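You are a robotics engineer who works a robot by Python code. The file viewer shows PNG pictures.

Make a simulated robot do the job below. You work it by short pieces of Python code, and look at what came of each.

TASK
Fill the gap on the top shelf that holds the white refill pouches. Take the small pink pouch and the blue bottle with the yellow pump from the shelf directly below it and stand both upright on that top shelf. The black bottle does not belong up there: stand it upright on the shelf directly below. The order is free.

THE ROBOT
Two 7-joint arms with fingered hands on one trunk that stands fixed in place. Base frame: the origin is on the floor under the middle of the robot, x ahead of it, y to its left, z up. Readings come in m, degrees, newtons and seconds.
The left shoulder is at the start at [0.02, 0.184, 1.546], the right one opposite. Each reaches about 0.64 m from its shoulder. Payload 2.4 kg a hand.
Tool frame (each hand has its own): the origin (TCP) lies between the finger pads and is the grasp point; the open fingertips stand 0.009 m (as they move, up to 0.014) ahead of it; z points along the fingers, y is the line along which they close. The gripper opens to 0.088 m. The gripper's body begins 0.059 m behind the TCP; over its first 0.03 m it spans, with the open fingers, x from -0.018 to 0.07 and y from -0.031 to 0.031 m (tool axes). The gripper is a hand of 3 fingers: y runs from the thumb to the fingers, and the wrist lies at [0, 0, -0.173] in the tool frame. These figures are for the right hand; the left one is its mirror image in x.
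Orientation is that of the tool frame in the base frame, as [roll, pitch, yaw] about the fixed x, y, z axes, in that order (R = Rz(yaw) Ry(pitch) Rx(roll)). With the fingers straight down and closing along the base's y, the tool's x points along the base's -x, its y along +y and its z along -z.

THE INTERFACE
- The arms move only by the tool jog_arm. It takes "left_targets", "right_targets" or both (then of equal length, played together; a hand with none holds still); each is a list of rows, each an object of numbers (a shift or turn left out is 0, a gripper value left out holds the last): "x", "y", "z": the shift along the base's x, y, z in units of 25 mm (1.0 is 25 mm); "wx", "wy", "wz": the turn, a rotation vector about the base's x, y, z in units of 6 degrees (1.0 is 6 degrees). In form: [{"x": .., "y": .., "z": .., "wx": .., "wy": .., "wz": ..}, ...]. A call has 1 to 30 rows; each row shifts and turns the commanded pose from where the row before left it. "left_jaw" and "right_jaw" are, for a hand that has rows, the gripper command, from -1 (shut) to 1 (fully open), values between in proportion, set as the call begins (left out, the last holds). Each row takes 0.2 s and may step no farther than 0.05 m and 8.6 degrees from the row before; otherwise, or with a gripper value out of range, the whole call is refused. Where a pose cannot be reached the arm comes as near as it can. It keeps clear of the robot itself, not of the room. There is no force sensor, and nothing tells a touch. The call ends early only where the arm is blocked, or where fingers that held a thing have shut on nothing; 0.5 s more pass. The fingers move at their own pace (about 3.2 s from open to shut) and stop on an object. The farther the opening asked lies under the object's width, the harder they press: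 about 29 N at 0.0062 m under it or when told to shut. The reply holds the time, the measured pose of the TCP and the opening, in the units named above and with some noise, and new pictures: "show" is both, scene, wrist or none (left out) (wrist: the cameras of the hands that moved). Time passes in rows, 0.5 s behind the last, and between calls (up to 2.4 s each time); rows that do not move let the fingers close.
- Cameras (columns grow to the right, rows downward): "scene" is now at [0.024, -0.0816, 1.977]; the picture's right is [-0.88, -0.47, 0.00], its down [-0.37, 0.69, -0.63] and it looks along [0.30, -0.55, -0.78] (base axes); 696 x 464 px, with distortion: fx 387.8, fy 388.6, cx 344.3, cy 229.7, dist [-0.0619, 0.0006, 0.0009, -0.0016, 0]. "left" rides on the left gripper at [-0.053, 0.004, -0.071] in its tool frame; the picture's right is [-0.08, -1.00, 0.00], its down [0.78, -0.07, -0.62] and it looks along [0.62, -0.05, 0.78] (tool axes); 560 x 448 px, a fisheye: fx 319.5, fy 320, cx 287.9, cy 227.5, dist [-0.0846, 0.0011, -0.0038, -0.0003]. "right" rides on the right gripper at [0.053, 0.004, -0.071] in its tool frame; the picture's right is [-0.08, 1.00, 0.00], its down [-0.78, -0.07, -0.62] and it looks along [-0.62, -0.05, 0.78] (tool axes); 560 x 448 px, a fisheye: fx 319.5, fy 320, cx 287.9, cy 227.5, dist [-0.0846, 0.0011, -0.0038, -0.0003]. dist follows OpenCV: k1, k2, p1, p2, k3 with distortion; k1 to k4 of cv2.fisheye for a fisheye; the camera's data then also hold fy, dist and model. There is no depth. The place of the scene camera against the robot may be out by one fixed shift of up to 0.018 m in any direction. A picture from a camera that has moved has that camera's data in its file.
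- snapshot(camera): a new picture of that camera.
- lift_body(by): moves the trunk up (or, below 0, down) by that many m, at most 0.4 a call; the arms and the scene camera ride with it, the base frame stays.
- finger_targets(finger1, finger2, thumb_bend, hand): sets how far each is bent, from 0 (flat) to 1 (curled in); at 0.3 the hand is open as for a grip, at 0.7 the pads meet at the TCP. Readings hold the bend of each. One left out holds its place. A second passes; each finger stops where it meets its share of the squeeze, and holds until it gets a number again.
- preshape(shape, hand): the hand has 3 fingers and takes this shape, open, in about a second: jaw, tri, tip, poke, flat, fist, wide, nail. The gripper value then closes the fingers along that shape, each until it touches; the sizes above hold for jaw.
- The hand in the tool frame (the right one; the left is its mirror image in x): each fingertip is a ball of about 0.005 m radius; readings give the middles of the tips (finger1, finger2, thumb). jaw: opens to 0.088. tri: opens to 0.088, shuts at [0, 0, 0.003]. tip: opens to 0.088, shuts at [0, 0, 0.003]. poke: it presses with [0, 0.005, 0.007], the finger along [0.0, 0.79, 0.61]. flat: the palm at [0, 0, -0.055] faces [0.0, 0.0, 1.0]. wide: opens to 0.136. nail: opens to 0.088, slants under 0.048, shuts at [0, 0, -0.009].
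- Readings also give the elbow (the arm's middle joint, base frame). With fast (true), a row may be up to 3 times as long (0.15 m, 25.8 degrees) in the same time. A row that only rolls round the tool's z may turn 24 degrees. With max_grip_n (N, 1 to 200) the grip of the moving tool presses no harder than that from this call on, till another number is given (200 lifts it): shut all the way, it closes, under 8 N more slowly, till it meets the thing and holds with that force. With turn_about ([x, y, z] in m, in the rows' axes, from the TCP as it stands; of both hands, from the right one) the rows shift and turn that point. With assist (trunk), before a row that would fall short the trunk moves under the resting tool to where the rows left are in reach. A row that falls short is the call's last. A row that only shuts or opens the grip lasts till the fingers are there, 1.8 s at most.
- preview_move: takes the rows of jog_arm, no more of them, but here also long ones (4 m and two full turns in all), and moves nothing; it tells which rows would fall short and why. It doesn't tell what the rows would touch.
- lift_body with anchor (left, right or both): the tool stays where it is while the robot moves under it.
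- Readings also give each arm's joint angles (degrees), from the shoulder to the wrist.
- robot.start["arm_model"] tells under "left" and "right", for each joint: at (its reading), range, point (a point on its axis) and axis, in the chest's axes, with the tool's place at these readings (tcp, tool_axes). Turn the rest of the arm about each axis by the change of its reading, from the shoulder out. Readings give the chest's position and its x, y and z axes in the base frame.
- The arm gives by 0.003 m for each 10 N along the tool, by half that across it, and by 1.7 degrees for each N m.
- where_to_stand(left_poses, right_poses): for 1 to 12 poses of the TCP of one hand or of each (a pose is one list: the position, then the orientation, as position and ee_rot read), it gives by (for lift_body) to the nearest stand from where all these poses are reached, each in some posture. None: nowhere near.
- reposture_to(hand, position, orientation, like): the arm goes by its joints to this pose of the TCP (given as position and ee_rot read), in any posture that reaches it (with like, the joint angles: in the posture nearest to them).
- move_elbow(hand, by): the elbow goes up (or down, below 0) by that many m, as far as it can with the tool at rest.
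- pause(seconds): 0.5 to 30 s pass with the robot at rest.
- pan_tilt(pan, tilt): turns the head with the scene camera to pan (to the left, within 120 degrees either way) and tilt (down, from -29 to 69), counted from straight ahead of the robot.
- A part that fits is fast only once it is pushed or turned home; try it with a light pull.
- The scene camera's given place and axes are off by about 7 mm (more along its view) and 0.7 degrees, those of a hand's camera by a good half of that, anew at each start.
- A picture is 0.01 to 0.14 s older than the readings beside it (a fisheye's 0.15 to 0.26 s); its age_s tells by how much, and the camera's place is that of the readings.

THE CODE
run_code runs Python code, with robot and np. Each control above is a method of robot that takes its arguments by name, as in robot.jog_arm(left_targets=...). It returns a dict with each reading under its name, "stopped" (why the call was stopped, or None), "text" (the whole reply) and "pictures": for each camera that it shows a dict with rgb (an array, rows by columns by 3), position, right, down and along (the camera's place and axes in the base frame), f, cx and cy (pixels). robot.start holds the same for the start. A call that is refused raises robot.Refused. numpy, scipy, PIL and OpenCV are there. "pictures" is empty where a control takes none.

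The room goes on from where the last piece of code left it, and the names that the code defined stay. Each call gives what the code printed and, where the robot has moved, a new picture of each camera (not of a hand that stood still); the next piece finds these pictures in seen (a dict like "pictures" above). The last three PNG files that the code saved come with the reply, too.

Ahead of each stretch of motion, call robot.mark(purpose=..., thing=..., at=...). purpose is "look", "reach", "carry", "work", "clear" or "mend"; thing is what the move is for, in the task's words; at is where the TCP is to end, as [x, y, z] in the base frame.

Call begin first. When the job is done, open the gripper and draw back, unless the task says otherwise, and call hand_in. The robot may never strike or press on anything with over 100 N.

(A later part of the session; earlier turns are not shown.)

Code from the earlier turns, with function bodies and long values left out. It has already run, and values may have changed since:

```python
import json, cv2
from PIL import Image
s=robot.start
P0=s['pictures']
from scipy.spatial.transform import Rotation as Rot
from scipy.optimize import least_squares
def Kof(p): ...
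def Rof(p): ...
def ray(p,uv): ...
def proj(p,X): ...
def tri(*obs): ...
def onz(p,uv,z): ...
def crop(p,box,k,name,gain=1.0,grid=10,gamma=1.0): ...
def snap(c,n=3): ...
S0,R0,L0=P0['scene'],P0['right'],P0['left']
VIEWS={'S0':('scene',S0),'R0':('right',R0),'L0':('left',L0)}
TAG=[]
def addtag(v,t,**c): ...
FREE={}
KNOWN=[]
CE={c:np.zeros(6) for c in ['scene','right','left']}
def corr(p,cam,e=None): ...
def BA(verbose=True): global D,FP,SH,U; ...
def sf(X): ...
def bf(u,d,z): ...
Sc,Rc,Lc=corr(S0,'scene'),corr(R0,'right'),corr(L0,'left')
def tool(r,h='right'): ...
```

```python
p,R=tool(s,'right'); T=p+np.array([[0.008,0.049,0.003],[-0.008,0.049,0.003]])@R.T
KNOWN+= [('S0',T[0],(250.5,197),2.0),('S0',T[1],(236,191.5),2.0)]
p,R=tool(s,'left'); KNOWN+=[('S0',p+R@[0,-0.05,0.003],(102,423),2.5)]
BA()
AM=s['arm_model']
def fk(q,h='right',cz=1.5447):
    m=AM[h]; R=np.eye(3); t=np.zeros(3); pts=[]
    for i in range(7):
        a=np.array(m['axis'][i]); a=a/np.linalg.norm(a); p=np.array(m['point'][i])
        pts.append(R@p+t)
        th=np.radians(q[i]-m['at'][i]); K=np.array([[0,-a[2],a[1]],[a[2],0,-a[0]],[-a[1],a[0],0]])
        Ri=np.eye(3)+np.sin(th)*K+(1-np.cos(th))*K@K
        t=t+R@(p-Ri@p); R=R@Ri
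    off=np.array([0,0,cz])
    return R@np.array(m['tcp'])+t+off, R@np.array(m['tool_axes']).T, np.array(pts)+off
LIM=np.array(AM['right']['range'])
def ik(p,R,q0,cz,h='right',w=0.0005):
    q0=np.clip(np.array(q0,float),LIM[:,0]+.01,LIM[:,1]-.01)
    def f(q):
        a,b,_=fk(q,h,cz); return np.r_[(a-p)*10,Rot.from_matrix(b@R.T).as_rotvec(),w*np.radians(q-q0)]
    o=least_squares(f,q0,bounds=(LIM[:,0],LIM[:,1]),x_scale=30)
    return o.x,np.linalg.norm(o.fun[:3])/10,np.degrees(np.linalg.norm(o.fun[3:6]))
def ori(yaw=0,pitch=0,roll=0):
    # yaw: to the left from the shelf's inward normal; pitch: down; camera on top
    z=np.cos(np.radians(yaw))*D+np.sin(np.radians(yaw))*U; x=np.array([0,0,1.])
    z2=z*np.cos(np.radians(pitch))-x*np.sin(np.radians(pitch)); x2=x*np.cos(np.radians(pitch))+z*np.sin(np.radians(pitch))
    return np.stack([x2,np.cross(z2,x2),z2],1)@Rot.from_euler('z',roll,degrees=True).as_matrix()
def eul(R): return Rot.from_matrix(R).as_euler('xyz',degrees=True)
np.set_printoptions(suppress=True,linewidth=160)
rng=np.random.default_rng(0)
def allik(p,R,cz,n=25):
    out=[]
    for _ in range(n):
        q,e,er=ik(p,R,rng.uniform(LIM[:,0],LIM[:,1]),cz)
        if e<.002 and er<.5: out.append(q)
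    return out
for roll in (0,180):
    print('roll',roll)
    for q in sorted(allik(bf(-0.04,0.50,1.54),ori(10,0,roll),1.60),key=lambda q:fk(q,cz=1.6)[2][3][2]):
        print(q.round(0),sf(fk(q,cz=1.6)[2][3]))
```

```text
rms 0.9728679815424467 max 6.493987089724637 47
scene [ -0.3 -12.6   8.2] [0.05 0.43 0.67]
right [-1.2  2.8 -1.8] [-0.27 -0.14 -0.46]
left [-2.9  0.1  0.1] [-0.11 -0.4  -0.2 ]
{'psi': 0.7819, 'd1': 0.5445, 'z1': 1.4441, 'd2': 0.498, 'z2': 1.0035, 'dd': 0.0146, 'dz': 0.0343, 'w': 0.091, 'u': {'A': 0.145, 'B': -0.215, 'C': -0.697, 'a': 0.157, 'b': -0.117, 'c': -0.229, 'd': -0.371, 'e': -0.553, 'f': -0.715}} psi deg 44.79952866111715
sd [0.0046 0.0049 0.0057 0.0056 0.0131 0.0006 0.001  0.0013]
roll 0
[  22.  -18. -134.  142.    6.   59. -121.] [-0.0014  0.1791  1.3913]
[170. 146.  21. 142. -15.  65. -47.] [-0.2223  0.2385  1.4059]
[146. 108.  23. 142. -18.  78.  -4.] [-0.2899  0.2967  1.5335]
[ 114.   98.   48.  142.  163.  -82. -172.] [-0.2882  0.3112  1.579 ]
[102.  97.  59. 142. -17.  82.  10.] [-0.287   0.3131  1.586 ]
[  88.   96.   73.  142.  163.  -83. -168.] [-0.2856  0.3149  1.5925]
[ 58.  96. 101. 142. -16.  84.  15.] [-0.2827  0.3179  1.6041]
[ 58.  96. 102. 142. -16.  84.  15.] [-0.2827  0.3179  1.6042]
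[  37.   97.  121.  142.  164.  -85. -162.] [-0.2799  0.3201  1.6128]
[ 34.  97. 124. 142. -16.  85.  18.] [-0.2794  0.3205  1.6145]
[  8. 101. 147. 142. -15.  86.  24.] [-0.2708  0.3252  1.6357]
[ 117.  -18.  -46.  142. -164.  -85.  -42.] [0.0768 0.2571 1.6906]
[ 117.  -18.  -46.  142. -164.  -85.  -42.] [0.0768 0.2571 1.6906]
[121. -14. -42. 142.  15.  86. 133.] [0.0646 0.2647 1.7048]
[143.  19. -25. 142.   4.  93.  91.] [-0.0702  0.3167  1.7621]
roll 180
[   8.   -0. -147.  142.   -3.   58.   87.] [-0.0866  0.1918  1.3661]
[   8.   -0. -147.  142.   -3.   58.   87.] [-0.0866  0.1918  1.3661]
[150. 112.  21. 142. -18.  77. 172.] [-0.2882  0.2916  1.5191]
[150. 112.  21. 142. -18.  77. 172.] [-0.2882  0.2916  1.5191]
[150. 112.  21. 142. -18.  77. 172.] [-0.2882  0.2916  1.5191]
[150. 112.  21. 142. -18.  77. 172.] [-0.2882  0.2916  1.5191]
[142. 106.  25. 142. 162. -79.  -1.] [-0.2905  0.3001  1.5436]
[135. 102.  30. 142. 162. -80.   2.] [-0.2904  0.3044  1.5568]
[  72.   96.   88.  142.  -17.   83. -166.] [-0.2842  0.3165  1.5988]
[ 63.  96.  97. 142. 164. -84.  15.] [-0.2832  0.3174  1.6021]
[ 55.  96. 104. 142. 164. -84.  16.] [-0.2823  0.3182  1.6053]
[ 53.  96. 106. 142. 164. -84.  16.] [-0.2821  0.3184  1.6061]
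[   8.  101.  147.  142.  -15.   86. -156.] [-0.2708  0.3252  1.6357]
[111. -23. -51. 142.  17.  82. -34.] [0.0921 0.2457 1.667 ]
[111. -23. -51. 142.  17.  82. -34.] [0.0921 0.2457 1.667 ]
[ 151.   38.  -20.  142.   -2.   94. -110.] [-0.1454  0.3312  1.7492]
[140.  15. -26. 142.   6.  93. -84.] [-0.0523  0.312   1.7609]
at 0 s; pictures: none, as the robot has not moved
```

```python
LAST=s
def rows_of(poses,start=None):
    p0,R0_=tool(LAST) if start is None else start; rows=[]
    for p,R in poses:
        d=(p-p0)/0.025; w=np.degrees(Rot.from_matrix(R@R0_.T).as_rotvec())/6
        rows.append(dict(zip(['x','y','z','wx','wy','wz'],[float(v) for v in np.r_[d,w]]))); p0,R0_=p,R
    return rows
def maxstep(rows): return max(np.linalg.norm([r['x'],r['y'],r['z']])*.025 for r in rows),max(np.linalg.norm([r['wx'],r['wy'],r['wz']])*6 for r in rows)
def sim(poses,q,cz,every=3):
    for i,(p,R) in enumerate(poses):
        q,e,er=ik(p,R,q,cz); pts=fk(q,cz=cz)[2]
        if i%every==0 or e>.002 or i==len(poses)-1: print(i,sf(p),q.round(0),'el',sf(pts[3]).round(2),'wd',round(np.linalg.norm(pts[5]-pts[1]),3),round(e,4))
from scipy.interpolate import PchipInterpolator as PI
a=sf(s['right_position']); print(a)
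key=np.array([[a[0],a[1],a[2],0,90,-224.8],[-0.04,0.40,1.56,0,90,-145],[-0.01,0.40,1.41,0,68,-66],[0.0,0.41,1.36,0,8,0]])
f=PI([0,1/3,2/3,1],key)
tt=np.linspace(0,1,601); Rs=[ori(*f(t)[3:]) for t in tt]
L=np.r_[0,np.cumsum([Rot.from_matrix(b@a_.T).magnitude() for a_,b in zip(Rs,Rs[1:])])]; print(np.degrees(L[-1]))
ts=np.interp(np.linspace(0,L[-1],31)[1:],L,tt)
poses=[(bf(*f(t)[:3]),ori(*f(t)[3:])) for t in ts]
rows=rows_of(poses); print(maxstep(rows))
sim(poses,s['right_joint angles'],1.5447)
r=robot.preview_move(right_targets=rows); print(r)
```

```text
[-0.0636  0.4056  1.7112]
252.49355753149737
(np.float64(0.01801241133614356), np.float64(8.81692326052752))
0 [-0.0614  0.4047  1.6953] [ 169.    0.  -43.   64.    8. -108. -121.] el [-0.08  0.2   1.78] wd 0.419 0.0
3 [-0.0544  0.4023  1.6475] [ 167.   -8.  -49.   82.   15.  -95. -102.] el [-0.06  0.18  1.77] wd 0.382 0.0
6 [-0.0468  0.4005  1.5996] [162. -14. -53.  95.  23. -86. -84.] el [-0.03  0.18  1.77] wd 0.349 0.0
9 [-0.0385  0.4     1.5515] [155. -19. -57. 105.  32. -78. -65.] el [0.   0.18 1.75] wd 0.321 0.0
12 [-0.0284  0.4     1.4993] [150. -23. -54. 116.  42. -65. -46.] el [0.03 0.18 1.73] wd 0.288 0.0
15 [-0.0182  0.4     1.4495] [150. -23. -43. 127.  52. -44. -26.] el [0.03 0.18 1.73] wd 0.253 0.0
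18 [-0.0105  0.4     1.4125] [149. -22. -33. 136.  77. -24. -20.] el [0.03 0.18 1.73] wd 0.222 0.0
21 [-0.0059  0.401   1.3897] [145. -23. -24. 143. 152. -20. -64.] el [0.05 0.19 1.72] wd 0.195 0.0
23 [-0.0035  0.4028  1.3774] [140. -23. -24. 144. 164. -28. -60.] el [0.06 0.2  1.7 ] wd 0.193 0.0046
24 [-0.0025  0.4038  1.3723] [137. -23. -26. 144. 164. -32. -54.] el [0.06 0.21 1.69] wd 0.193 0.0076
25 [-0.0016  0.405   1.368 ] [134. -23. -28. 144. 164. -37. -48.] el [0.07 0.21 1.68] wd 0.193 0.0109
26 [-0.0009  0.4062  1.3646] [131. -23. -30. 144. 164. -43. -42.] el [0.07 0.22 1.67] wd 0.193 0.0144
27 [-0.0004  0.4075  1.3621] [127. -23. -32. 144. 164. -49. -37.] el [0.08 0.22 1.66] wd 0.193 0.0181
28 [-0.0001  0.4087  1.3605] [123. -23. -35. 144. 164. -56. -32.] el [0.08 0.23 1.65] wd 0.193 0.0217
29 [-0.    0.41  1.36] [119. -23. -38. 144. 164. -63. -27.] el [0.09 0.24 1.64] wd 0.193 0.0251
{'stopped': None, 'text': 'right hand would fall short: row 23, 24, 25, 26, 27, 28, 29, 30 (row 23: joint 4 at its end (1 is at the shoulder); short by 0.004 m and 6.0 degrees; another posture of the arm reaches the last pose; with assist the robot looks for a place from which the rows are in reach)\nright fingertips at the last pose, as now bent (base frame): [[0.256, -0.329, 1.367], [0.255, -0.327, 1.351], [0.325, -0.258, 1.36]]', 'right hand would fall short': 'row 23, 24, 25, 26, 27, 28, 29, 30 (row 23: joint 4 at its end (1 is at the shoulder); short by 0.004 m and 6.0 degrees; another posture of the arm reaches the last pose; with assist the robot looks for a place from which the rows are in reach)', 'right fingertips at the last pose, as now bent (base frame)': [[0.256, -0.329, 1.367], [0.255, -0.327, 1.351], [0.325, -0.258, 1.36]], 'pictures': {}}
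at 0 s; pictures: scene
```

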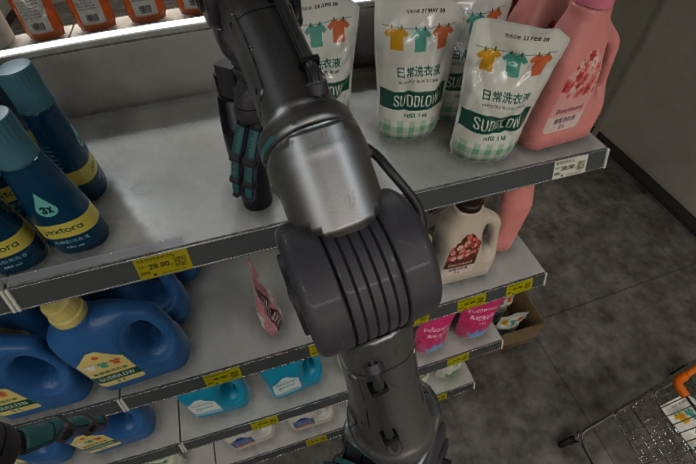

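```python
q0=np.array(s['right_joint angles'])
pt,Rt=bf(0.01,0.41,1.29),ori(0,10,0)
sol=[q for q in allik(pt,Rt,1.5447,40) if q[5]>0]
for q in sorted(sol,key=lambda q:q[1]):
    path=[fk(q0+(q-q0)*t) for t in np.linspace(0,1,41)]
    P=np.array([sf(x[0]) for x in path]); i=P[:,1].argmax()
    dv=(P[-1]-P[0])/np.linalg.norm(P[-1]-P[0]); dev=np.linalg.norm(np.cross(P-P[0],dv),axis=1).max()
    print(q.round(0),'el',sf(path[-1][2][3]).round(2),'max d',P[i].round(3),'dev',dev.round(3),'min z',P[:,2].min())
```

```text
[ 91.   4.   8. 120.  44. 107. 104.] el [0.04 0.32 1.52] max d [0.114 0.561 1.431] dev 0.199 min z 1.2801
[ 89.  16.  16. 120.  34. 115.  94.] el [0.01 0.35 1.51] max d [0.112 0.565 1.417] dev 0.199 min z 1.2756
[ 89.  16.  16. 120.  34. 115.  94.] el [0.01 0.35 1.51] max d [0.112 0.565 1.417] dev 0.199 min z 1.2756
[ 89.  16.  16. 120.  34. 115.  94.] el [0.01 0.35 1.51] max d [0.112 0.565 1.417] dev 0.199 min z 1.2756
[ 89.  16.  16. 120.  34. 115.  94.] el [0.01 0.35 1.51] max d [0.112 0.565 1.417] dev 0.199 min z 1.2756
[ 89.  16.  16. 120.  34. 115.  94.] el [0.01 0.35 1.51] max d [0.112 0.565 1.417] dev 0.199 min z 1.2756
[-10.  34. 147. 120. -59.  88.  -2.] el [-0.21  0.22  1.34] max d [0.06  0.467 1.513] dev 0.383 min z 1.223
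[ 31.  52.  95. 120. -34. 115.  23.] el [-0.18  0.33  1.4 ] max d [0.059 0.505 1.485] dev 0.198 min z 1.219
[ 31.  52.  95. 120. -34. 115.  23.] el [-0.18  0.33  1.4 ] max d [0.059 0.505 1.485] dev 0.198 min z 1.219
[ 31.  52.  95. 120. -34. 115.  23.] el [-0.18  0.33  1.4 ] max d [0.059 0.505 1.485] dev 0.198 min z 1.219
[ 31.  52.  95. 120. -34. 115.  23.] el [-0.18  0.33  1.4 ] max d [0.059 0.505 1.485] dev 0.198 min z 1.219
[170. 146. -33. 120. -59.  88.  -2.] el [-0.21  0.22  1.34] max d [-0.162  0.568  1.393] dev 0.221 min z 1.235
at 0 s; pictures: none, as the robot has not moved
```

```python
for (u_,d_,z_,yw) in [(0.09,0.44,1.50,15),(0.12,0.43,1.53,22)]:
    pt,Rt=bf(u_,d_,z_),ori(yw,0,0); print(u_,d_,z_,yw)
    for qs in [[140,0,-30,140,0,80,100],[140,25,-20,140,0,90,80],[130,50,0,140,0,90,50],[100,70,40,140,0,90,30],[50,80,90,140,0,90,20],[10,80,130,140,0,90,20]]:
        q,e,er=ik(pt,Rt,qs,1.5447)
        path=[fk(q0+(q-q0)*t) for t in np.linspace(0,1,41)]
        P=np.array([sf(x[0]) for x in path]); i=P[:,1].argmax()
        dv=(P[-1]-P[0])/np.linalg.norm(P[-1]-P[0]); dev=np.linalg.norm(np.cross(P-P[0],dv),axis=1).max()
        print(q.round(0),round(e,4),'el',sf(path[-1][2][3]).round(2),'max d',P[i].round(3),'dev',dev.round(3),'min z',P[:,2].min())
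Sc,Rc,Lc=corr(S0,'scene'),corr(R0,'right'),corr(L0,'left')
print('pouch top front',sf(tri((Sc,(254,292)),(Rc,(266,138)),(Lc,(496,24)))[0]),tri((Sc,(254,292)),(Rc,(266,138)),(Lc,(496,24)))[1])
print('teal',sf(onz(Sc,(108,232),1.444)),sf(onz(Sc,(106,182),1.444)))
print('white',sf(onz(Rc,(93,250),1.444)),sf(onz(Rc,(50,206),1.444)))
print('jug',sf(onz(Sc,(189,352),1.004)),sf(onz(Sc,(182,367),1.004)))
```

```text
0.09 0.44 1.5 15
[143. -13.   1. 139.  38.  82.  95.] 0.0 el [0.04 0.22 1.72] max d [0.116 0.523 1.543] dev 0.098 min z 1.4924
[140.  12.  13. 139.  31.  97.  74.] 0.0 el [-0.03  0.29  1.71] max d [0.11  0.538 1.535] dev 0.106 min z 1.4841
[132.  34.  27. 139.  19. 107.  51.] 0.0 el [-0.08  0.35  1.66] max d [0.106 0.54  1.513] dev 0.102 min z 1.4656
[111.  52.  53. 139.   3. 112.  25.] 0.0 el [-0.13  0.38  1.59] max d [0.094 0.522 1.496] dev 0.083 min z 1.4247
[ 72.  59.  96. 139. -13. 110.  -1.] 0.0 el [-0.15  0.38  1.5 ] max d [0.064 0.489 1.523] dev 0.12 min z 1.3655
[ 47.  53. 124. 139. -23. 105. -17.] 0.0 el [-0.15  0.36  1.45] max d [0.05  0.472 1.549] dev 0.209 min z 1.3385
0.12 0.43 1.53 22
[152. -15.   3. 139.  33.  73.  94.] 0.0 el [0.02 0.19 1.74] max d [0.116 0.51  1.575] dev 0.088 min z 1.5258
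[148.  10.  14. 139.  30.  87.  71.] 0.0 el [-0.04  0.27  1.73] max d [0.116 0.524 1.558] dev 0.098 min z 1.5169
[138.  32.  30. 139.  21.  99.  47.] 0.0 el [-0.09  0.34  1.69] max d [0.114 0.528 1.533] dev 0.099 min z 1.4956
[116.  50.  57. 139.   8. 105.  21.] 0.0 el [-0.12  0.38  1.61] max d [0.104 0.512 1.511] dev 0.087 min z 1.4506
[ 78.  56.  99. 139.  -7. 105.  -4.] 0.0 el [-0.14  0.38  1.52] max d [0.071 0.483 1.532] dev 0.095 min z 1.391
[ 55.  50. 125. 139. -15. 102. -21.] 0.0 el [-0.13  0.37  1.46] max d [0.054 0.469 1.558] dev 0.181 min z 1.3636
pouch top front [0.0137 0.5553 1.2324] [0.0046, 0.0113, 0.0139]
teal [0.2352 0.6247 1.444 ] [0.2496 0.7646 1.444 ]
white [-0.1502  0.8389  1.444 ] [-0.2649  0.8079  1.444 ]
jug [0.2297 0.5722 1.004 ] [0.2499 0.5369 1.004 ]
at 0 s; pictures: none, as the robot has not moved
```

```python
HP=np.array([[x,y,z] for x in(-.018,.018) for y in(-.056,.056) for z in(.012,-.06)]+[[.075,y,z] for y in(-.03,.03) for z in(-.055,-.1)])
for (u_,d_,z_,yw) in [(0.02,0.45,1.685,3),(0.06,0.44,1.66,10)]:
    pt,Rt=bf(u_,d_,z_),ori(yw,0,0); print(u_,d_,z_,yw)
    for qs in [[165,25,-20,140,0,70,80],[160,50,0,140,0,80,50],[140,70,40,140,0,90,30],[100,70,80,140,0,90,30],[70,70,110,140,0,90,20],[40,70,140,140,0,90,0]]:
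        q,e,er=ik(pt,Rt,qs,1.5447)
        path=[fk(q0+(q-q0)*t) for t in np.linspace(0,1,41)]
        P=np.array([sf(x[0]) for x in path]); H=np.array([sf(x[0]+x[1]@h) for x in path for h in HP]); i=H[:,1].argmax()
        dv=(P[-1]-P[0])/np.linalg.norm(P[-1]-P[0]); dev=np.linalg.norm(np.cross(P-P[0],dv),axis=1).max()
        print(q.round(0),round(e,4),'el',sf(path[-1][2][3]).round(2),'hand max d',H[i].round(3),'dev',dev.round(3),'min z',P[:,2].min(),'max u',P[:,0].max())
```

```text
0.02 0.45 1.685 3
[170.  53.  40. 133.  45.  99.   8.] 0.0 el [-0.21  0.31  1.7 ] hand max d [0.134 0.558 1.713] dev 0.041 min z 1.6432 max u 0.1413
[170.  53.  40. 133.  45.  99.   8.] 0.0 el [-0.21  0.31  1.7 ] hand max d [0.134 0.558 1.713] dev 0.041 min z 1.6432 max u 0.1413
[159.  59.  54. 133.  41. 105.   1.] 0.0 el [-0.21  0.33  1.67] hand max d [0.073 0.55  1.591] dev 0.045 min z 1.6242 max u 0.1693
[128.  64.  89. 133.  30. 115. -13.] 0.0 el [-0.19  0.36  1.62] hand max d [0.084 0.541 1.566] dev 0.095 min z 1.5739 max u 0.2411
[128.  64.  89. 133.  30. 115. -13.] 0.0 el [-0.19  0.36  1.62] hand max d [0.084 0.541 1.566] dev 0.095 min z 1.5739 max u 0.2411
[128.  64.  89. 133.  30. 115. -13.] 0.0 el [-0.19  0.36  1.62] hand max d [0.084 0.541 1.566] dev 0.095 min z 1.5739 max u 0.2411
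0.06 0.44 1.66 10
[170.  41.  33. 135.  46.  90.  22.] 0.0 el [-0.18  0.29  1.73] hand max d [0.146 0.553 1.687] dev 0.059 min z 1.6368 max u 0.1468
[170.  41.  33. 135.  46.  90.  22.] 0.0 el [-0.18  0.29  1.73] hand max d [0.146 0.553 1.687] dev 0.059 min z 1.6368 max u 0.1468
[153.  54.  54. 135.  39. 102.   9.] 0.0 el [-0.18  0.33  1.68] hand max d [0.062 0.544 1.58 ] dev 0.062 min z 1.6031 max u 0.186
[123.  60.  88. 135.  28. 112.  -7.] 0.0 el [-0.17  0.37  1.62] hand max d [0.065 0.537 1.565] dev 0.065 min z 1.5503 max u 0.2524
[111.  59. 102. 135.  23. 115. -13.] 0.0 el [-0.16  0.38  1.6 ] hand max d [0.063 0.533 1.564] dev 0.08 min z 1.5304 max u 0.2769
[111.  59. 102. 135.  23. 115. -13.] 0.0 el [-0.16  0.38  1.6 ] hand max d [0.063 0.533 1.564] dev 0.08 min z 1.5304 max u 0.2769
at 0 s; pictures: none, as the robot has not moved
```

```python
def ikm(p,R,q0,cz):
    q0=np.clip(np.array(q0,float),LIM[:,0]+.01,LIM[:,1]-.01)
    def f(q):
        a,b,_=fk(q,'right',cz); m=np.minimum(q-LIM[:,0],LIM[:,1]-q); m[3]=50
        return np.r_[(a-p)*10,Rot.from_matrix(b@R.T).as_rotvec(),0.03*np.exp(-m/15)]
    o=least_squares(f,q0,bounds=(LIM[:,0],LIM[:,1]),x_scale=30,max_nfev=60)
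    return o.x,np.linalg.norm(o.fun[:3])/10
for u_,d_,yw in [(0.02,.455,0),(0.08,.455,0),(0.08,.455,12),(0.13,.45,20),(-0.28,.455,0),(-0.25,.46,-10),(-0.2,.47,0),(0.01,.6,0),(-0.19,.68,0)]:
    for dz in [-0.08,0,0.06,0.12,0.2]:
        q,e=ikm(bf(u_,d_,1.5447+dz),ori(yw),[140,32,20,135,20,90,47],1.5447)
        print(u_,d_,yw,dz,q.round(0),round(e,3),sf(fk(q)[2][3]-[0,0,1.5447]).round(2))
```

```text
0.02 0.455 0 -0.08 [132.  -0.  -1. 140.  45.  94.  95.] 0.0 [0.02 0.28 0.14]
0.02 0.455 0 0 [156.  11.   4. 144.  44.  89.  73.] 0.0 [-0.06  0.26  0.21]
0.02 0.455 0 0.06 [160.  49.  30. 141.  37. 106.  28.] 0.0 [-0.18  0.32  0.15]
0.02 0.455 0 0.12 [157.  57.  49. 134.  39. 108.   7.] 0.0 [-0.2   0.33  0.13]
0.02 0.455 0 0.2 [156.  54.  66. 119.  43. 106. -11.] 0.0 [-0.19  0.33  0.14]
0.08 0.455 0 -0.08 [131.  -0.  11. 127.  52.  94.  82.] 0.0 [0.03 0.28 0.14]
0.08 0.455 0 0 [149.   9.  16. 131.  52.  90.  65.] 0.0 [-0.03  0.27  0.19]
0.08 0.455 0 0.06 [155.  26.  29. 129.  49.  97.  41.] 0.0 [-0.1   0.29  0.19]
0.08 0.455 0 0.12 [155.  36.  43. 123.  48. 101.  20.] 0.0 [-0.13  0.31  0.18]
0.08 0.455 0 0.2 [154.  39.  59. 108.  48. 102.  -2.] 0.0 [-0.14  0.31  0.17]
0.08 0.455 12 -0.08 [132.   2.   4. 134.  35.  94.  88.] 0.0 [0.02 0.29 0.14]
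0.08 0.455 12 0 [151.  21.  15. 138.  33.  91.  60.] 0.0 [-0.08  0.29  0.18]
0.08 0.455 12 0.06 [149.  48.  41. 136.  30.  98.  24.] 0.0 [-0.16  0.34  0.14]
0.08 0.455 12 0.12 [147.  53.  58. 129.  35.  98.   6.] 0.0 [-0.17  0.34  0.13]
0.08 0.455 12 0.2 [146.  51.  74. 115.  42.  97. -12.] 0.0 [-0.16  0.34  0.14]
0.13 0.45 20 -0.08 [130.   4.  11. 128.  28.  93.  79.] 0.0 [0.02 0.29 0.14]
0.13 0.45 20 0 [144.  25.  24. 132.  27.  90.  52.] 0.0 [-0.07  0.31  0.17]
0.13 0.45 20 0.06 [141.  44.  47. 130.  27.  92.  23.] 0.0 [-0.13  0.34  0.13]
0.13 0.45 20 0.12 [140.  48.  63. 124.  33.  91.   6.] 0.0 [-0.14  0.35  0.13]
0.13 0.45 20 0.2 [140.  46.  79. 110.  41.  90. -12.] 0.0 [-0.14  0.34  0.14]
-0.28 0.455 0 -0.08 [156.  48. -86. 134. -40. 106. 104.] 0.0 [-0.21  0.33  0.13]
-0.28 0.455 0 0 [152.  28. -95. 138. -43. 101. 122.] 0.0 [-0.15  0.3   0.18]
-0.28 0.455 0 0.06 [ 149.   16. -104.  136.  -47.   95.  138.] 0.0 [-0.1   0.29  0.2 ]
-0.28 0.455 0 0.12 [ 150.    7. -111.  129.  -54.   89.  151.] 0.0 [-0.08  0.26  0.21]
-0.28 0.455 0 0.2 [ 158.   -2. -113.  115.  -66.   74.  166.] 0.0 [-0.07  0.21  0.23]
-0.25 0.46 -10 -0.08 [151.  43. -69. 143. -19. 106. 100.] 0.0 [-0.18  0.33  0.14]
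-0.25 0.46 -10 0 [146.  20. -85. 144. -28.  96. 124.] 0.008 [-0.1   0.31  0.18]
-0.25 0.46 -10 0.06 [142.   3. -96. 144. -34.  84. 142.] 0.002 [-0.04  0.28  0.19]
-0.25 0.46 -10 0.12 [ 145.   -7. -104.  138.  -44.   72.  152.] 0.0 [-0.02  0.24  0.2 ]
-0.25 0.46 -10 0.2 [ 157.  -15. -103.  123.  -61.   54.  165.] 0.0 [-0.03  0.18  0.22]
-0.2 0.47 0 -0.08 [153.  42. -64. 144. -26. 105.  92.] 0.001 [-0.18  0.33  0.14]
-0.2 0.47 0 0 [148.  18. -80. 144. -34.  97. 120.] 0.009 [-0.1   0.3   0.18]
-0.2 0.47 0 0.06 [143.  -1. -91. 144. -38.  86. 141.] 0.004 [-0.03  0.26  0.19]
-0.2 0.47 0 0.12 [145. -11. -99. 139. -45.  76. 153.] 0.0 [-0.    0.22  0.2 ]
-0.2 0.47 0 0.2 [135.  98. 118. 123.  47.  96. -59.] 0.0 [-0.3  0.3  0. ]
0.01 0.6 0 -0.08 [130.  29.  -3. 106.  20.  77.  69.] 0.0 [-0.07  0.35  0.11]
0.01 0.6 0 0 [141.  58.  23. 109.  12.  79.  26.] 0.0 [-0.18  0.36  0.09]
0.01 0.6 0 0.06 [120.  71.  68. 107.  12.  80.  -3.] 0.0 [-0.2   0.36  0.04]
0.01 0.6 0 0.12 [123.  68.  77. 102.  18.  80. -15.] 0.0 [-0.19  0.36  0.06]
0.01 0.6 0 0.2 [126.  60.  89.  88.  24.  80. -30.] 0.0 [-0.17  0.36  0.08]
-0.19 0.68 0 -0.08 [125.  40. -42.  83.  -9.  59. 111.] 0.0 [-0.12  0.37  0.08]
-0.19 0.68 0 0 [130.  26. -58.  87. -13.  52. 128.] 0.0 [-0.09  0.35  0.12]
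-0.19 0.68 0 0.06 [137.  22. -64.  85. -21.  44. 136.] 0.0 [-0.09  0.33  0.15]
-0.19 0.68 0 0.12 [145.  20. -66.  79. -33.  34. 143.] 0.0 [-0.1   0.31  0.17]
-0.19 0.68 0 0.2 [126.  77. 101.  63.  40.  50. -67.] 0.0 [-0.23  0.35  0.05]
at 0 s; pictures: none, as the robot has not moved
```

```python
pt,Rt=bf(0.085,0.44,1.62),ori(12)
q,e=ikm(pt,Rt,[149,48,44,135,31,98,21],1.5447); print(q.round(0),e)
path=[fk(q0+(q-q0)*t) for t in np.linspace(0,1,41)]
H=np.array([sf(x[0]+x[1]@h) for x in path for h in HP]); print(H[H[:,1].argmax()],H[H[:,2].argmin()])
assert H[:,1].max()<0.565 and H[H[:,1]>0.5][:,2].min()>1.49
def show(r):
    global LAST; LAST=r
    p,R=tool(r); z=sf(R[:,2]); y=sf(R[:,1])
    print('t',r['clock'],'stopped',r['stopped'],'| tcp',sf(p),'yaw %.1f pitch %.1f roll %.1f'%(np.degrees(np.arctan2(z[0],z[1])),-np.degrees(np.arcsin(z[2])),-np.degrees(np.arcsin(y[2]))),'| w',r['right_width'],r['right_bend'],'| q',r['right_joint angles'],'el',sf(r['right_elbow']),'chest',r['chest position'][2])
robot.mark(purpose='reach',thing='small pink pouch',at=[float(v) for v in pt])
r=robot.reposture_to(hand='right',position=[float(v) for v in pt],orientation=[float(v) for v in eul(Rt)],like=[float(v) for v in q]); show(r); print(r['text'])
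```

```text
[151.  45.  43. 136.  36.  99.  24.] 1.8553818832003955e-05
[0.1837 0.5502 1.6254] [0.1611 0.5073 1.5237]
solution.py:74: UserWarning: Gimbal lock detected. Setting third angle to zero since it is not possible to uniquely determine all angles.
t 4.1 stopped None | tcp [0.0838 0.4404 1.6203] yaw 12.1 pitch -0.2 roll -0.1 | w 0.0881 [0.3, 0.3, 0.3] | q [151.5, 44.6, 42.7, 136.3, 35.9, 99.5, 24.3] el [-0.1501  0.3305  1.6964] chest 1.5447
clock: 4.1
left_position: [0.2254, -0.0158, 1.6675]
left_ee_rot: [-179.9, 0.0, 180.0]
left_width: 0.0877
left_shape: jaw
left_bend: [0.3, 0.3, 0.3]
left_fingertips: [[-0.0082, 0.0491, 0.0025], [0.008, 0.0484, 0.0022], [-0.0006, -0.0502, 0.0032]]
left_joint angles: [146.1, 3.6, 88.6, 67.9, 143.5, 110.3, -16.2]
left_elbow: [0.1555, 0.1765, 1.7443]
right_position: [0.3698, -0.2534, 1.6203]
right_ee_rot: [25.7, -89.8, 121.2]
right_width: 0.0881
right_shape: jaw
right_bend: [0.3, 0.3, 0.3]
right_fingertips: [[0.0077, 0.0483, 0.0032], [-0.0075, 0.0488, 0.0042], [-0.0002, -0.0504, 0.0029]]
right_joint angles: [151.5, 44.6, 42.7, 136.3, 35.9, 99.5, 24.3]
right_elbow: [0.1264, -0.3403, 1.6964]
trunk travel left (down, up): [-0.759, 0.071]
chest position: [-0.0008, -0.001, 1.5447]
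chest axes: [[1.0, 0.0, -0.0002], [0.0, 1.0, 0.0001], [0.0002, -0.0001, 1.0]]
head pan, tilt: [-61.8, 51.1]
at 4 s; pictures: scene, right
```

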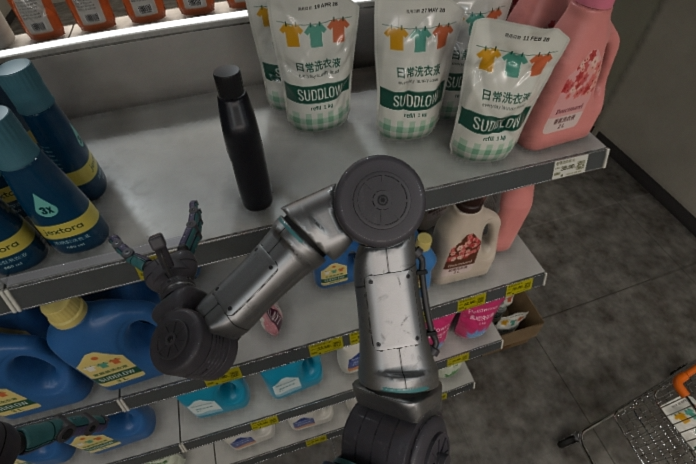

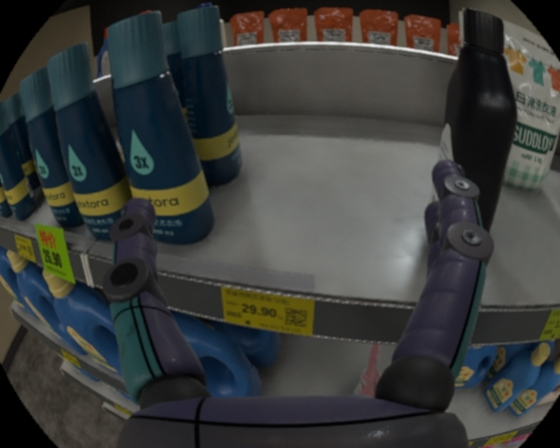

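```python
S1=snap('scene'); R1=snap('right'); r1=r
crop(S1,(90,50,300,290),5,'a.png',1.1,gamma=.6)
crop(R1,(400,0,560,260),5,'b.png',1.1,gamma=.55)
crop(R1,(200,260,400,410),6,'c.png',1.3)
```

```text
at 4 s; pictures: a.png, b.png, c.png
```

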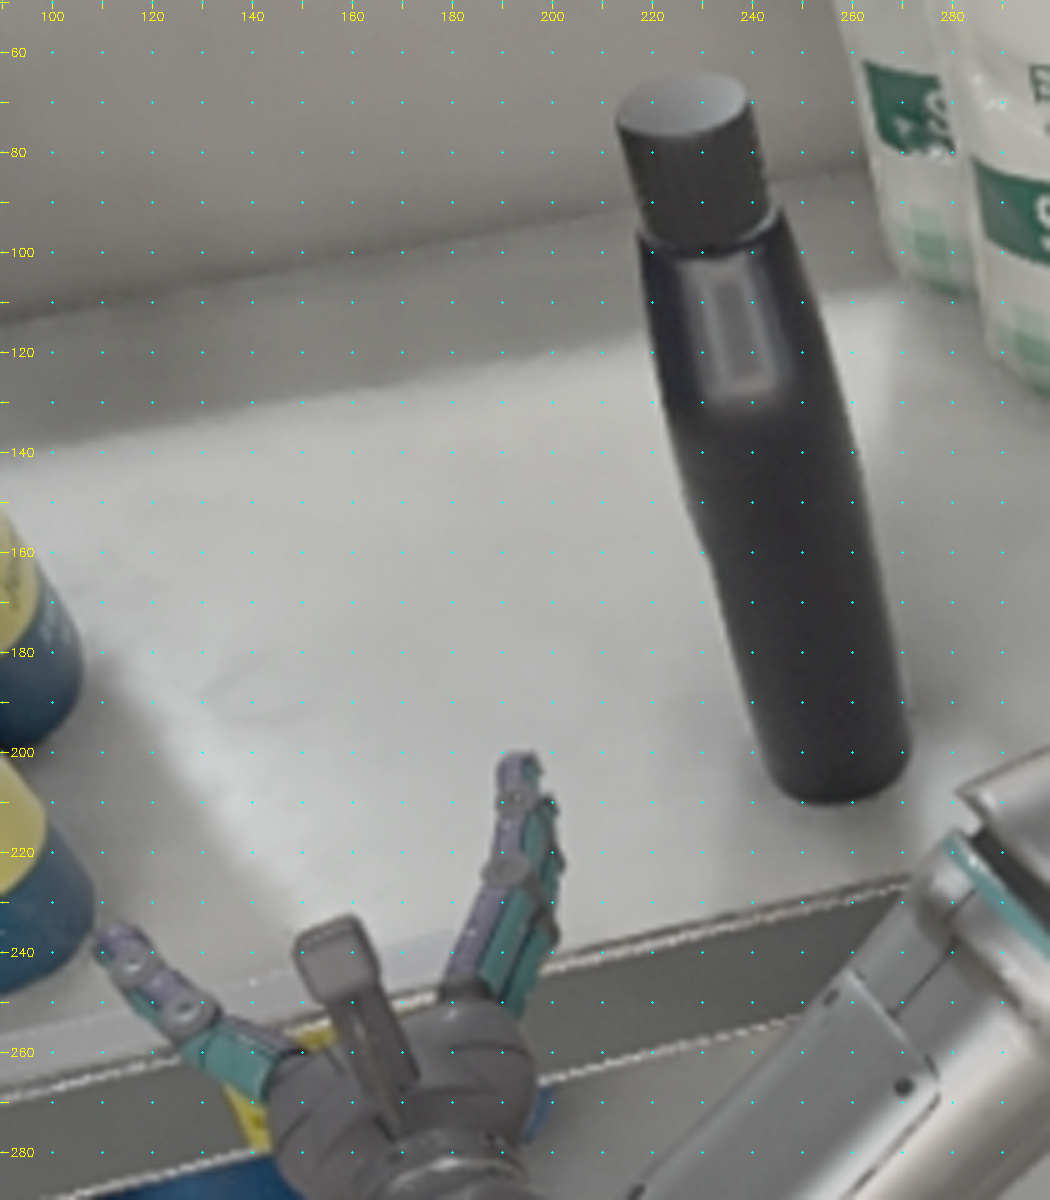

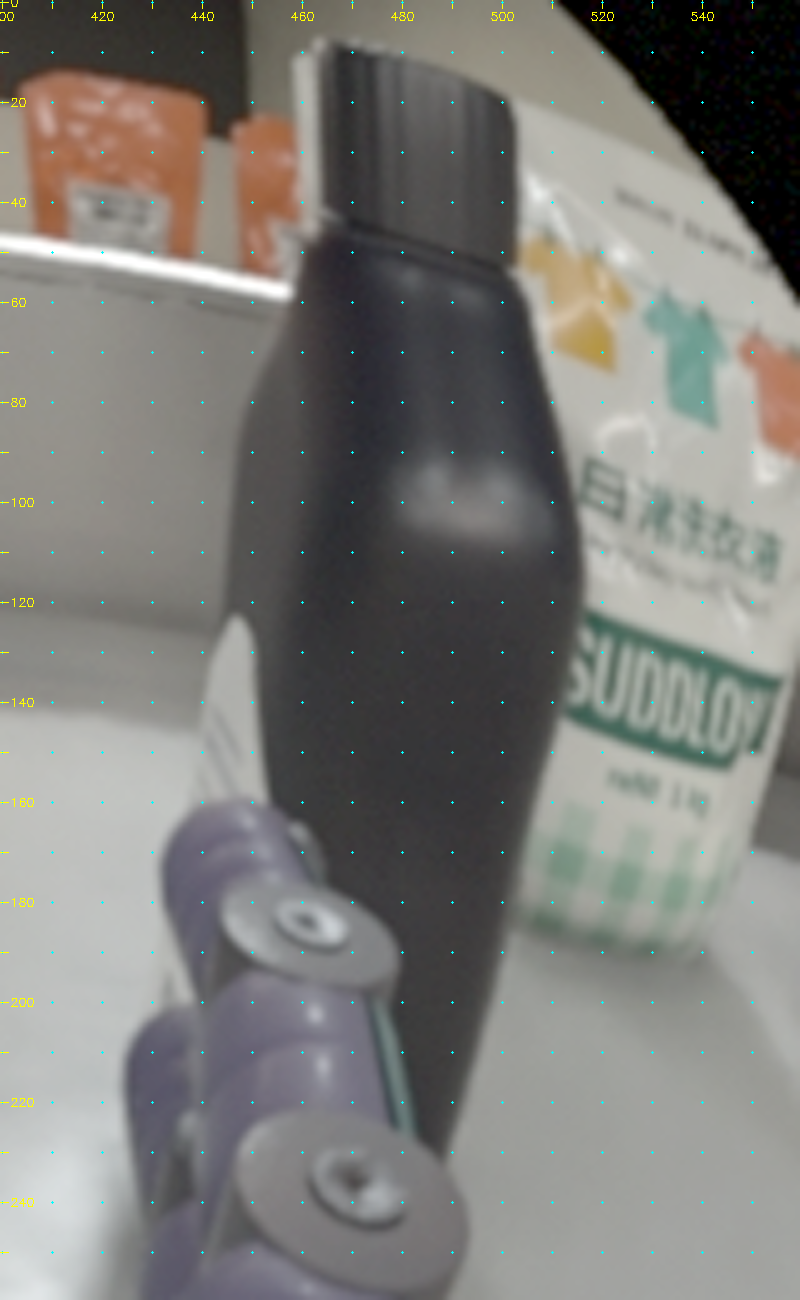

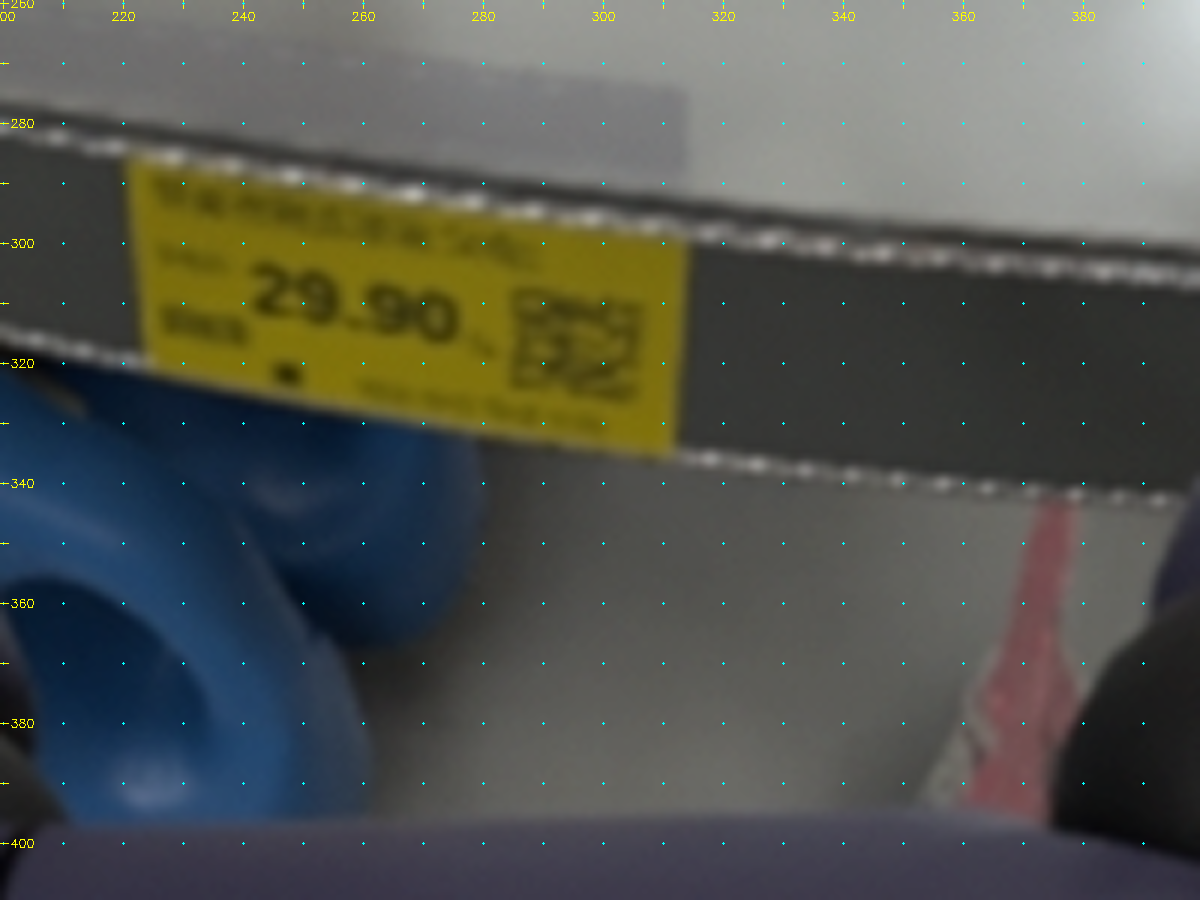

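```python
VIEWS['S1']=('scene',S1); VIEWS['R1']=('right',R1)
addtag('R1','A',TL=(220,285.3),TR=(314.5,299.7),BR=(311.7,335.3),BL=(224.5,321.7))
p,R=tool(r1); KNOWN+=[('S1',p+R@[0.008,0.049,0.003],(193,204),1.5),('S1',p+R@[0,-0.05,0.003],(112.5,238.5),1.5)]
FREE['guard']=[('S0',(181,235.7)),('R1',(314,274))]
FREE['blackcap']=[('S1',(226,70.3)),('R1',(483,13))]
BA()
robot.mark(purpose='reach',thing='small pink pouch',at=[float(v) for v in tool(LAST)[0]-[0,0,0.4]])
r=robot.lift_body(by=-0.4); show(r)
```

```text
rms 1.025913314602507 max 6.578720495277903 47
scene [  1.1 -12.4  10.3] [0.09 0.31 0.6 ]
right [-0.2  2.3 -1.1] [-0.3  -0.09 -0.64]
left [-2.2  0.4  0.5] [-0.11 -0.31 -0.26]
{'psi': 0.7841, 'd1': 0.542, 'z1': 1.448, 'd2': 0.4973, 'z2': 1.0078, 'dd': 0.0146, 'dz': 0.0353, 'w': 0.0903, 'u': {'A': 0.142, 'B': -0.214, 'C': -0.693, 'a': 0.154, 'b': -0.118, 'c': -0.228, 'd': -0.37, 'e': -0.551, 'f': -0.712}} psi deg 44.92675821526532
sd [0.0042 0.0031 0.004  0.0039 0.0106 0.0006 0.0009 0.0011]
guard [0.099  0.5574 1.4654]
blackcap [-0.0424  0.625   1.701 ]
t 9.5 stopped None | tcp [0.0838 0.4408 1.2212] yaw 11.8 pitch -0.1 roll -0.3 | w 0.0881 [0.3, 0.3, 0.3] | q [151.7, 44.5, 42.6, 136.3, 36.0, 99.3, 24.2] el [-0.1503  0.3263  1.3013] chest 1.1454
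at 10 s; pictures: scene, right, left
```

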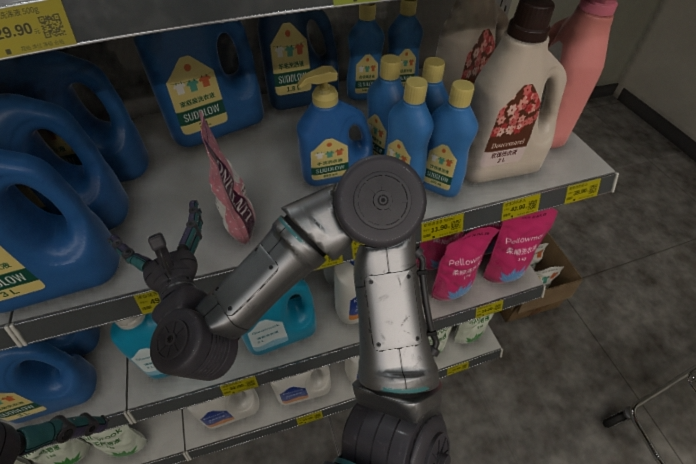

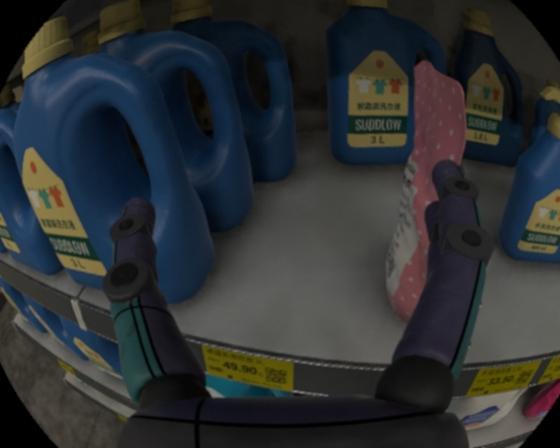

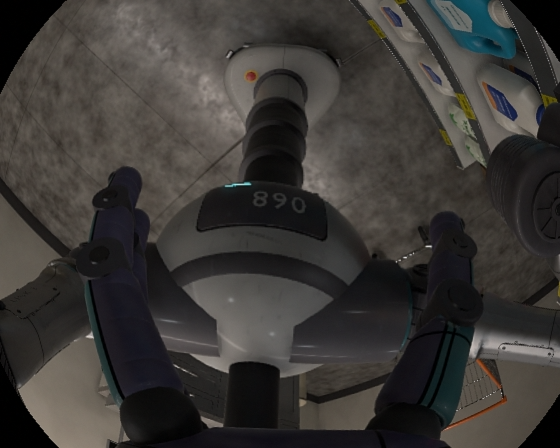

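```python
S2=snap('scene'); R2=snap('right'); r2=robot.snapshot(camera='scene'); print(r2.keys())
crop(S2,(170,50,390,260),5,'a.png',1.1,gamma=.7)
crop(R2,(360,40,560,410),4,'b.png',1.1,gamma=.65)
crop(S2,(400,160,630,260),6,'c.png',1.3)
```

```text
dict_keys(['stopped', 'text', 'taken', 'pictures'])
at 10 s; pictures: a.png, b.png, c.png
```

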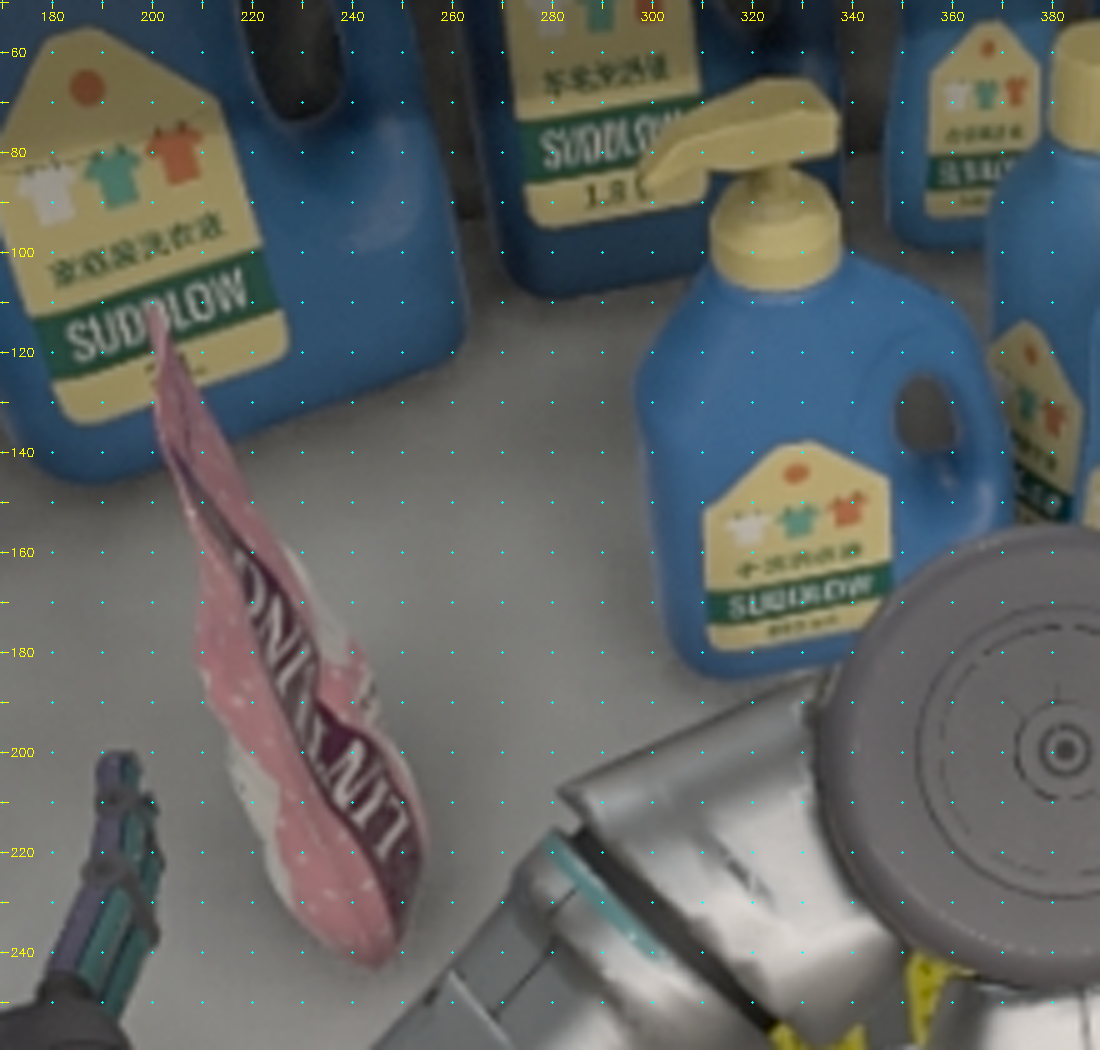

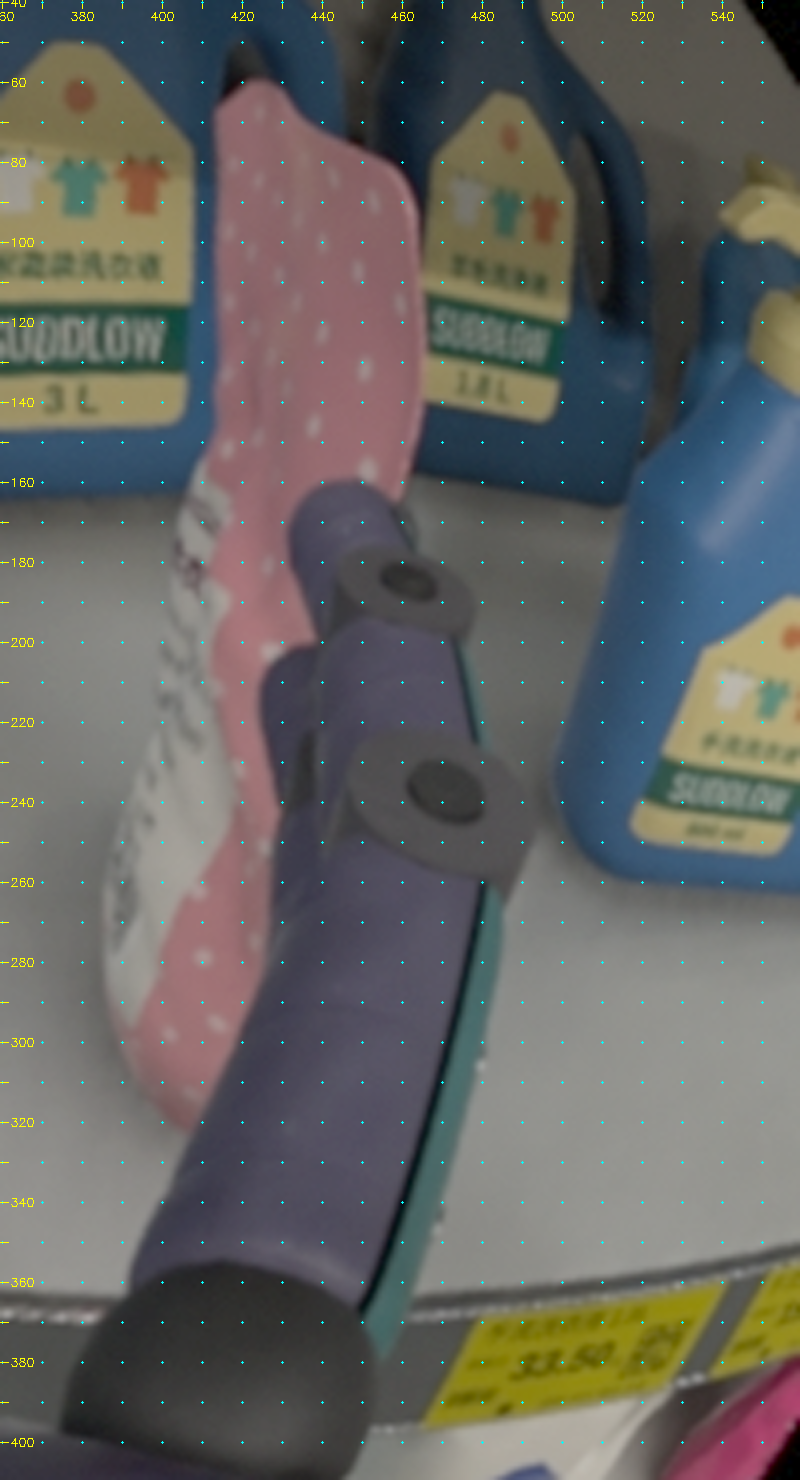

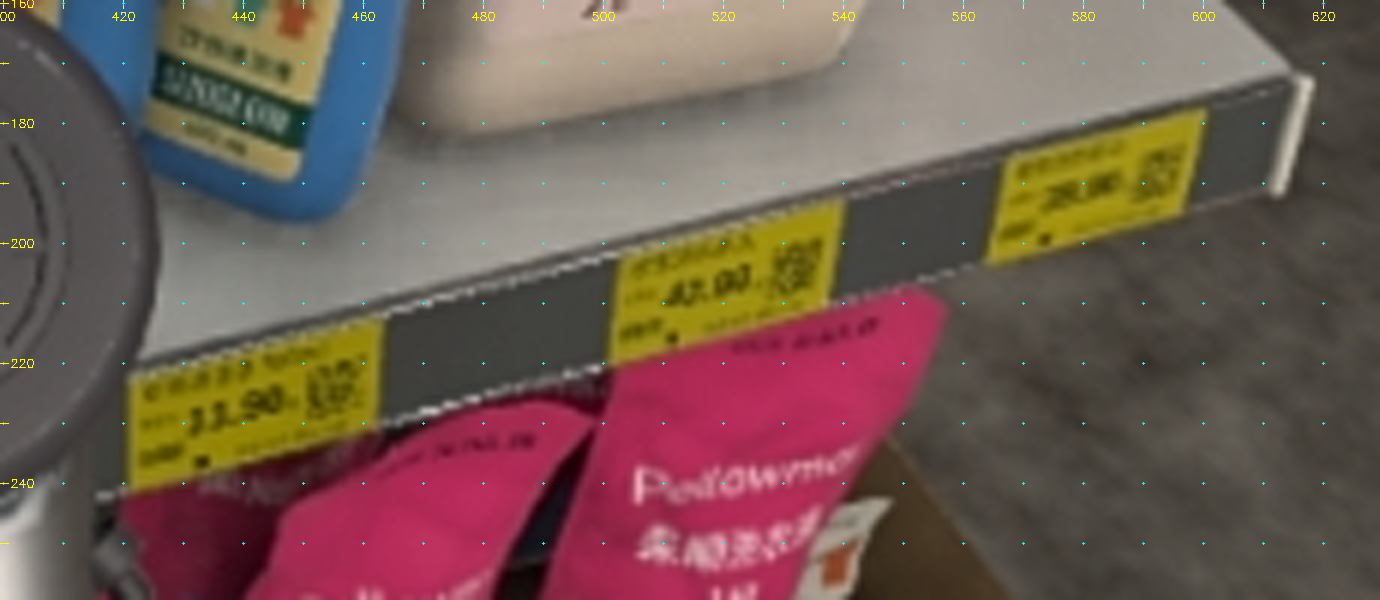

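```python
crop(R2,(190,330,310,400),8,'a.png',1.3)
crop(S2,(285,55,395,195),8,'b.png',1.1,gamma=.7)
crop(S1,(295,235,375,365),8,'c.png',1.3)
```

```text
at 10 s; pictures: a.png, b.png, c.png
```

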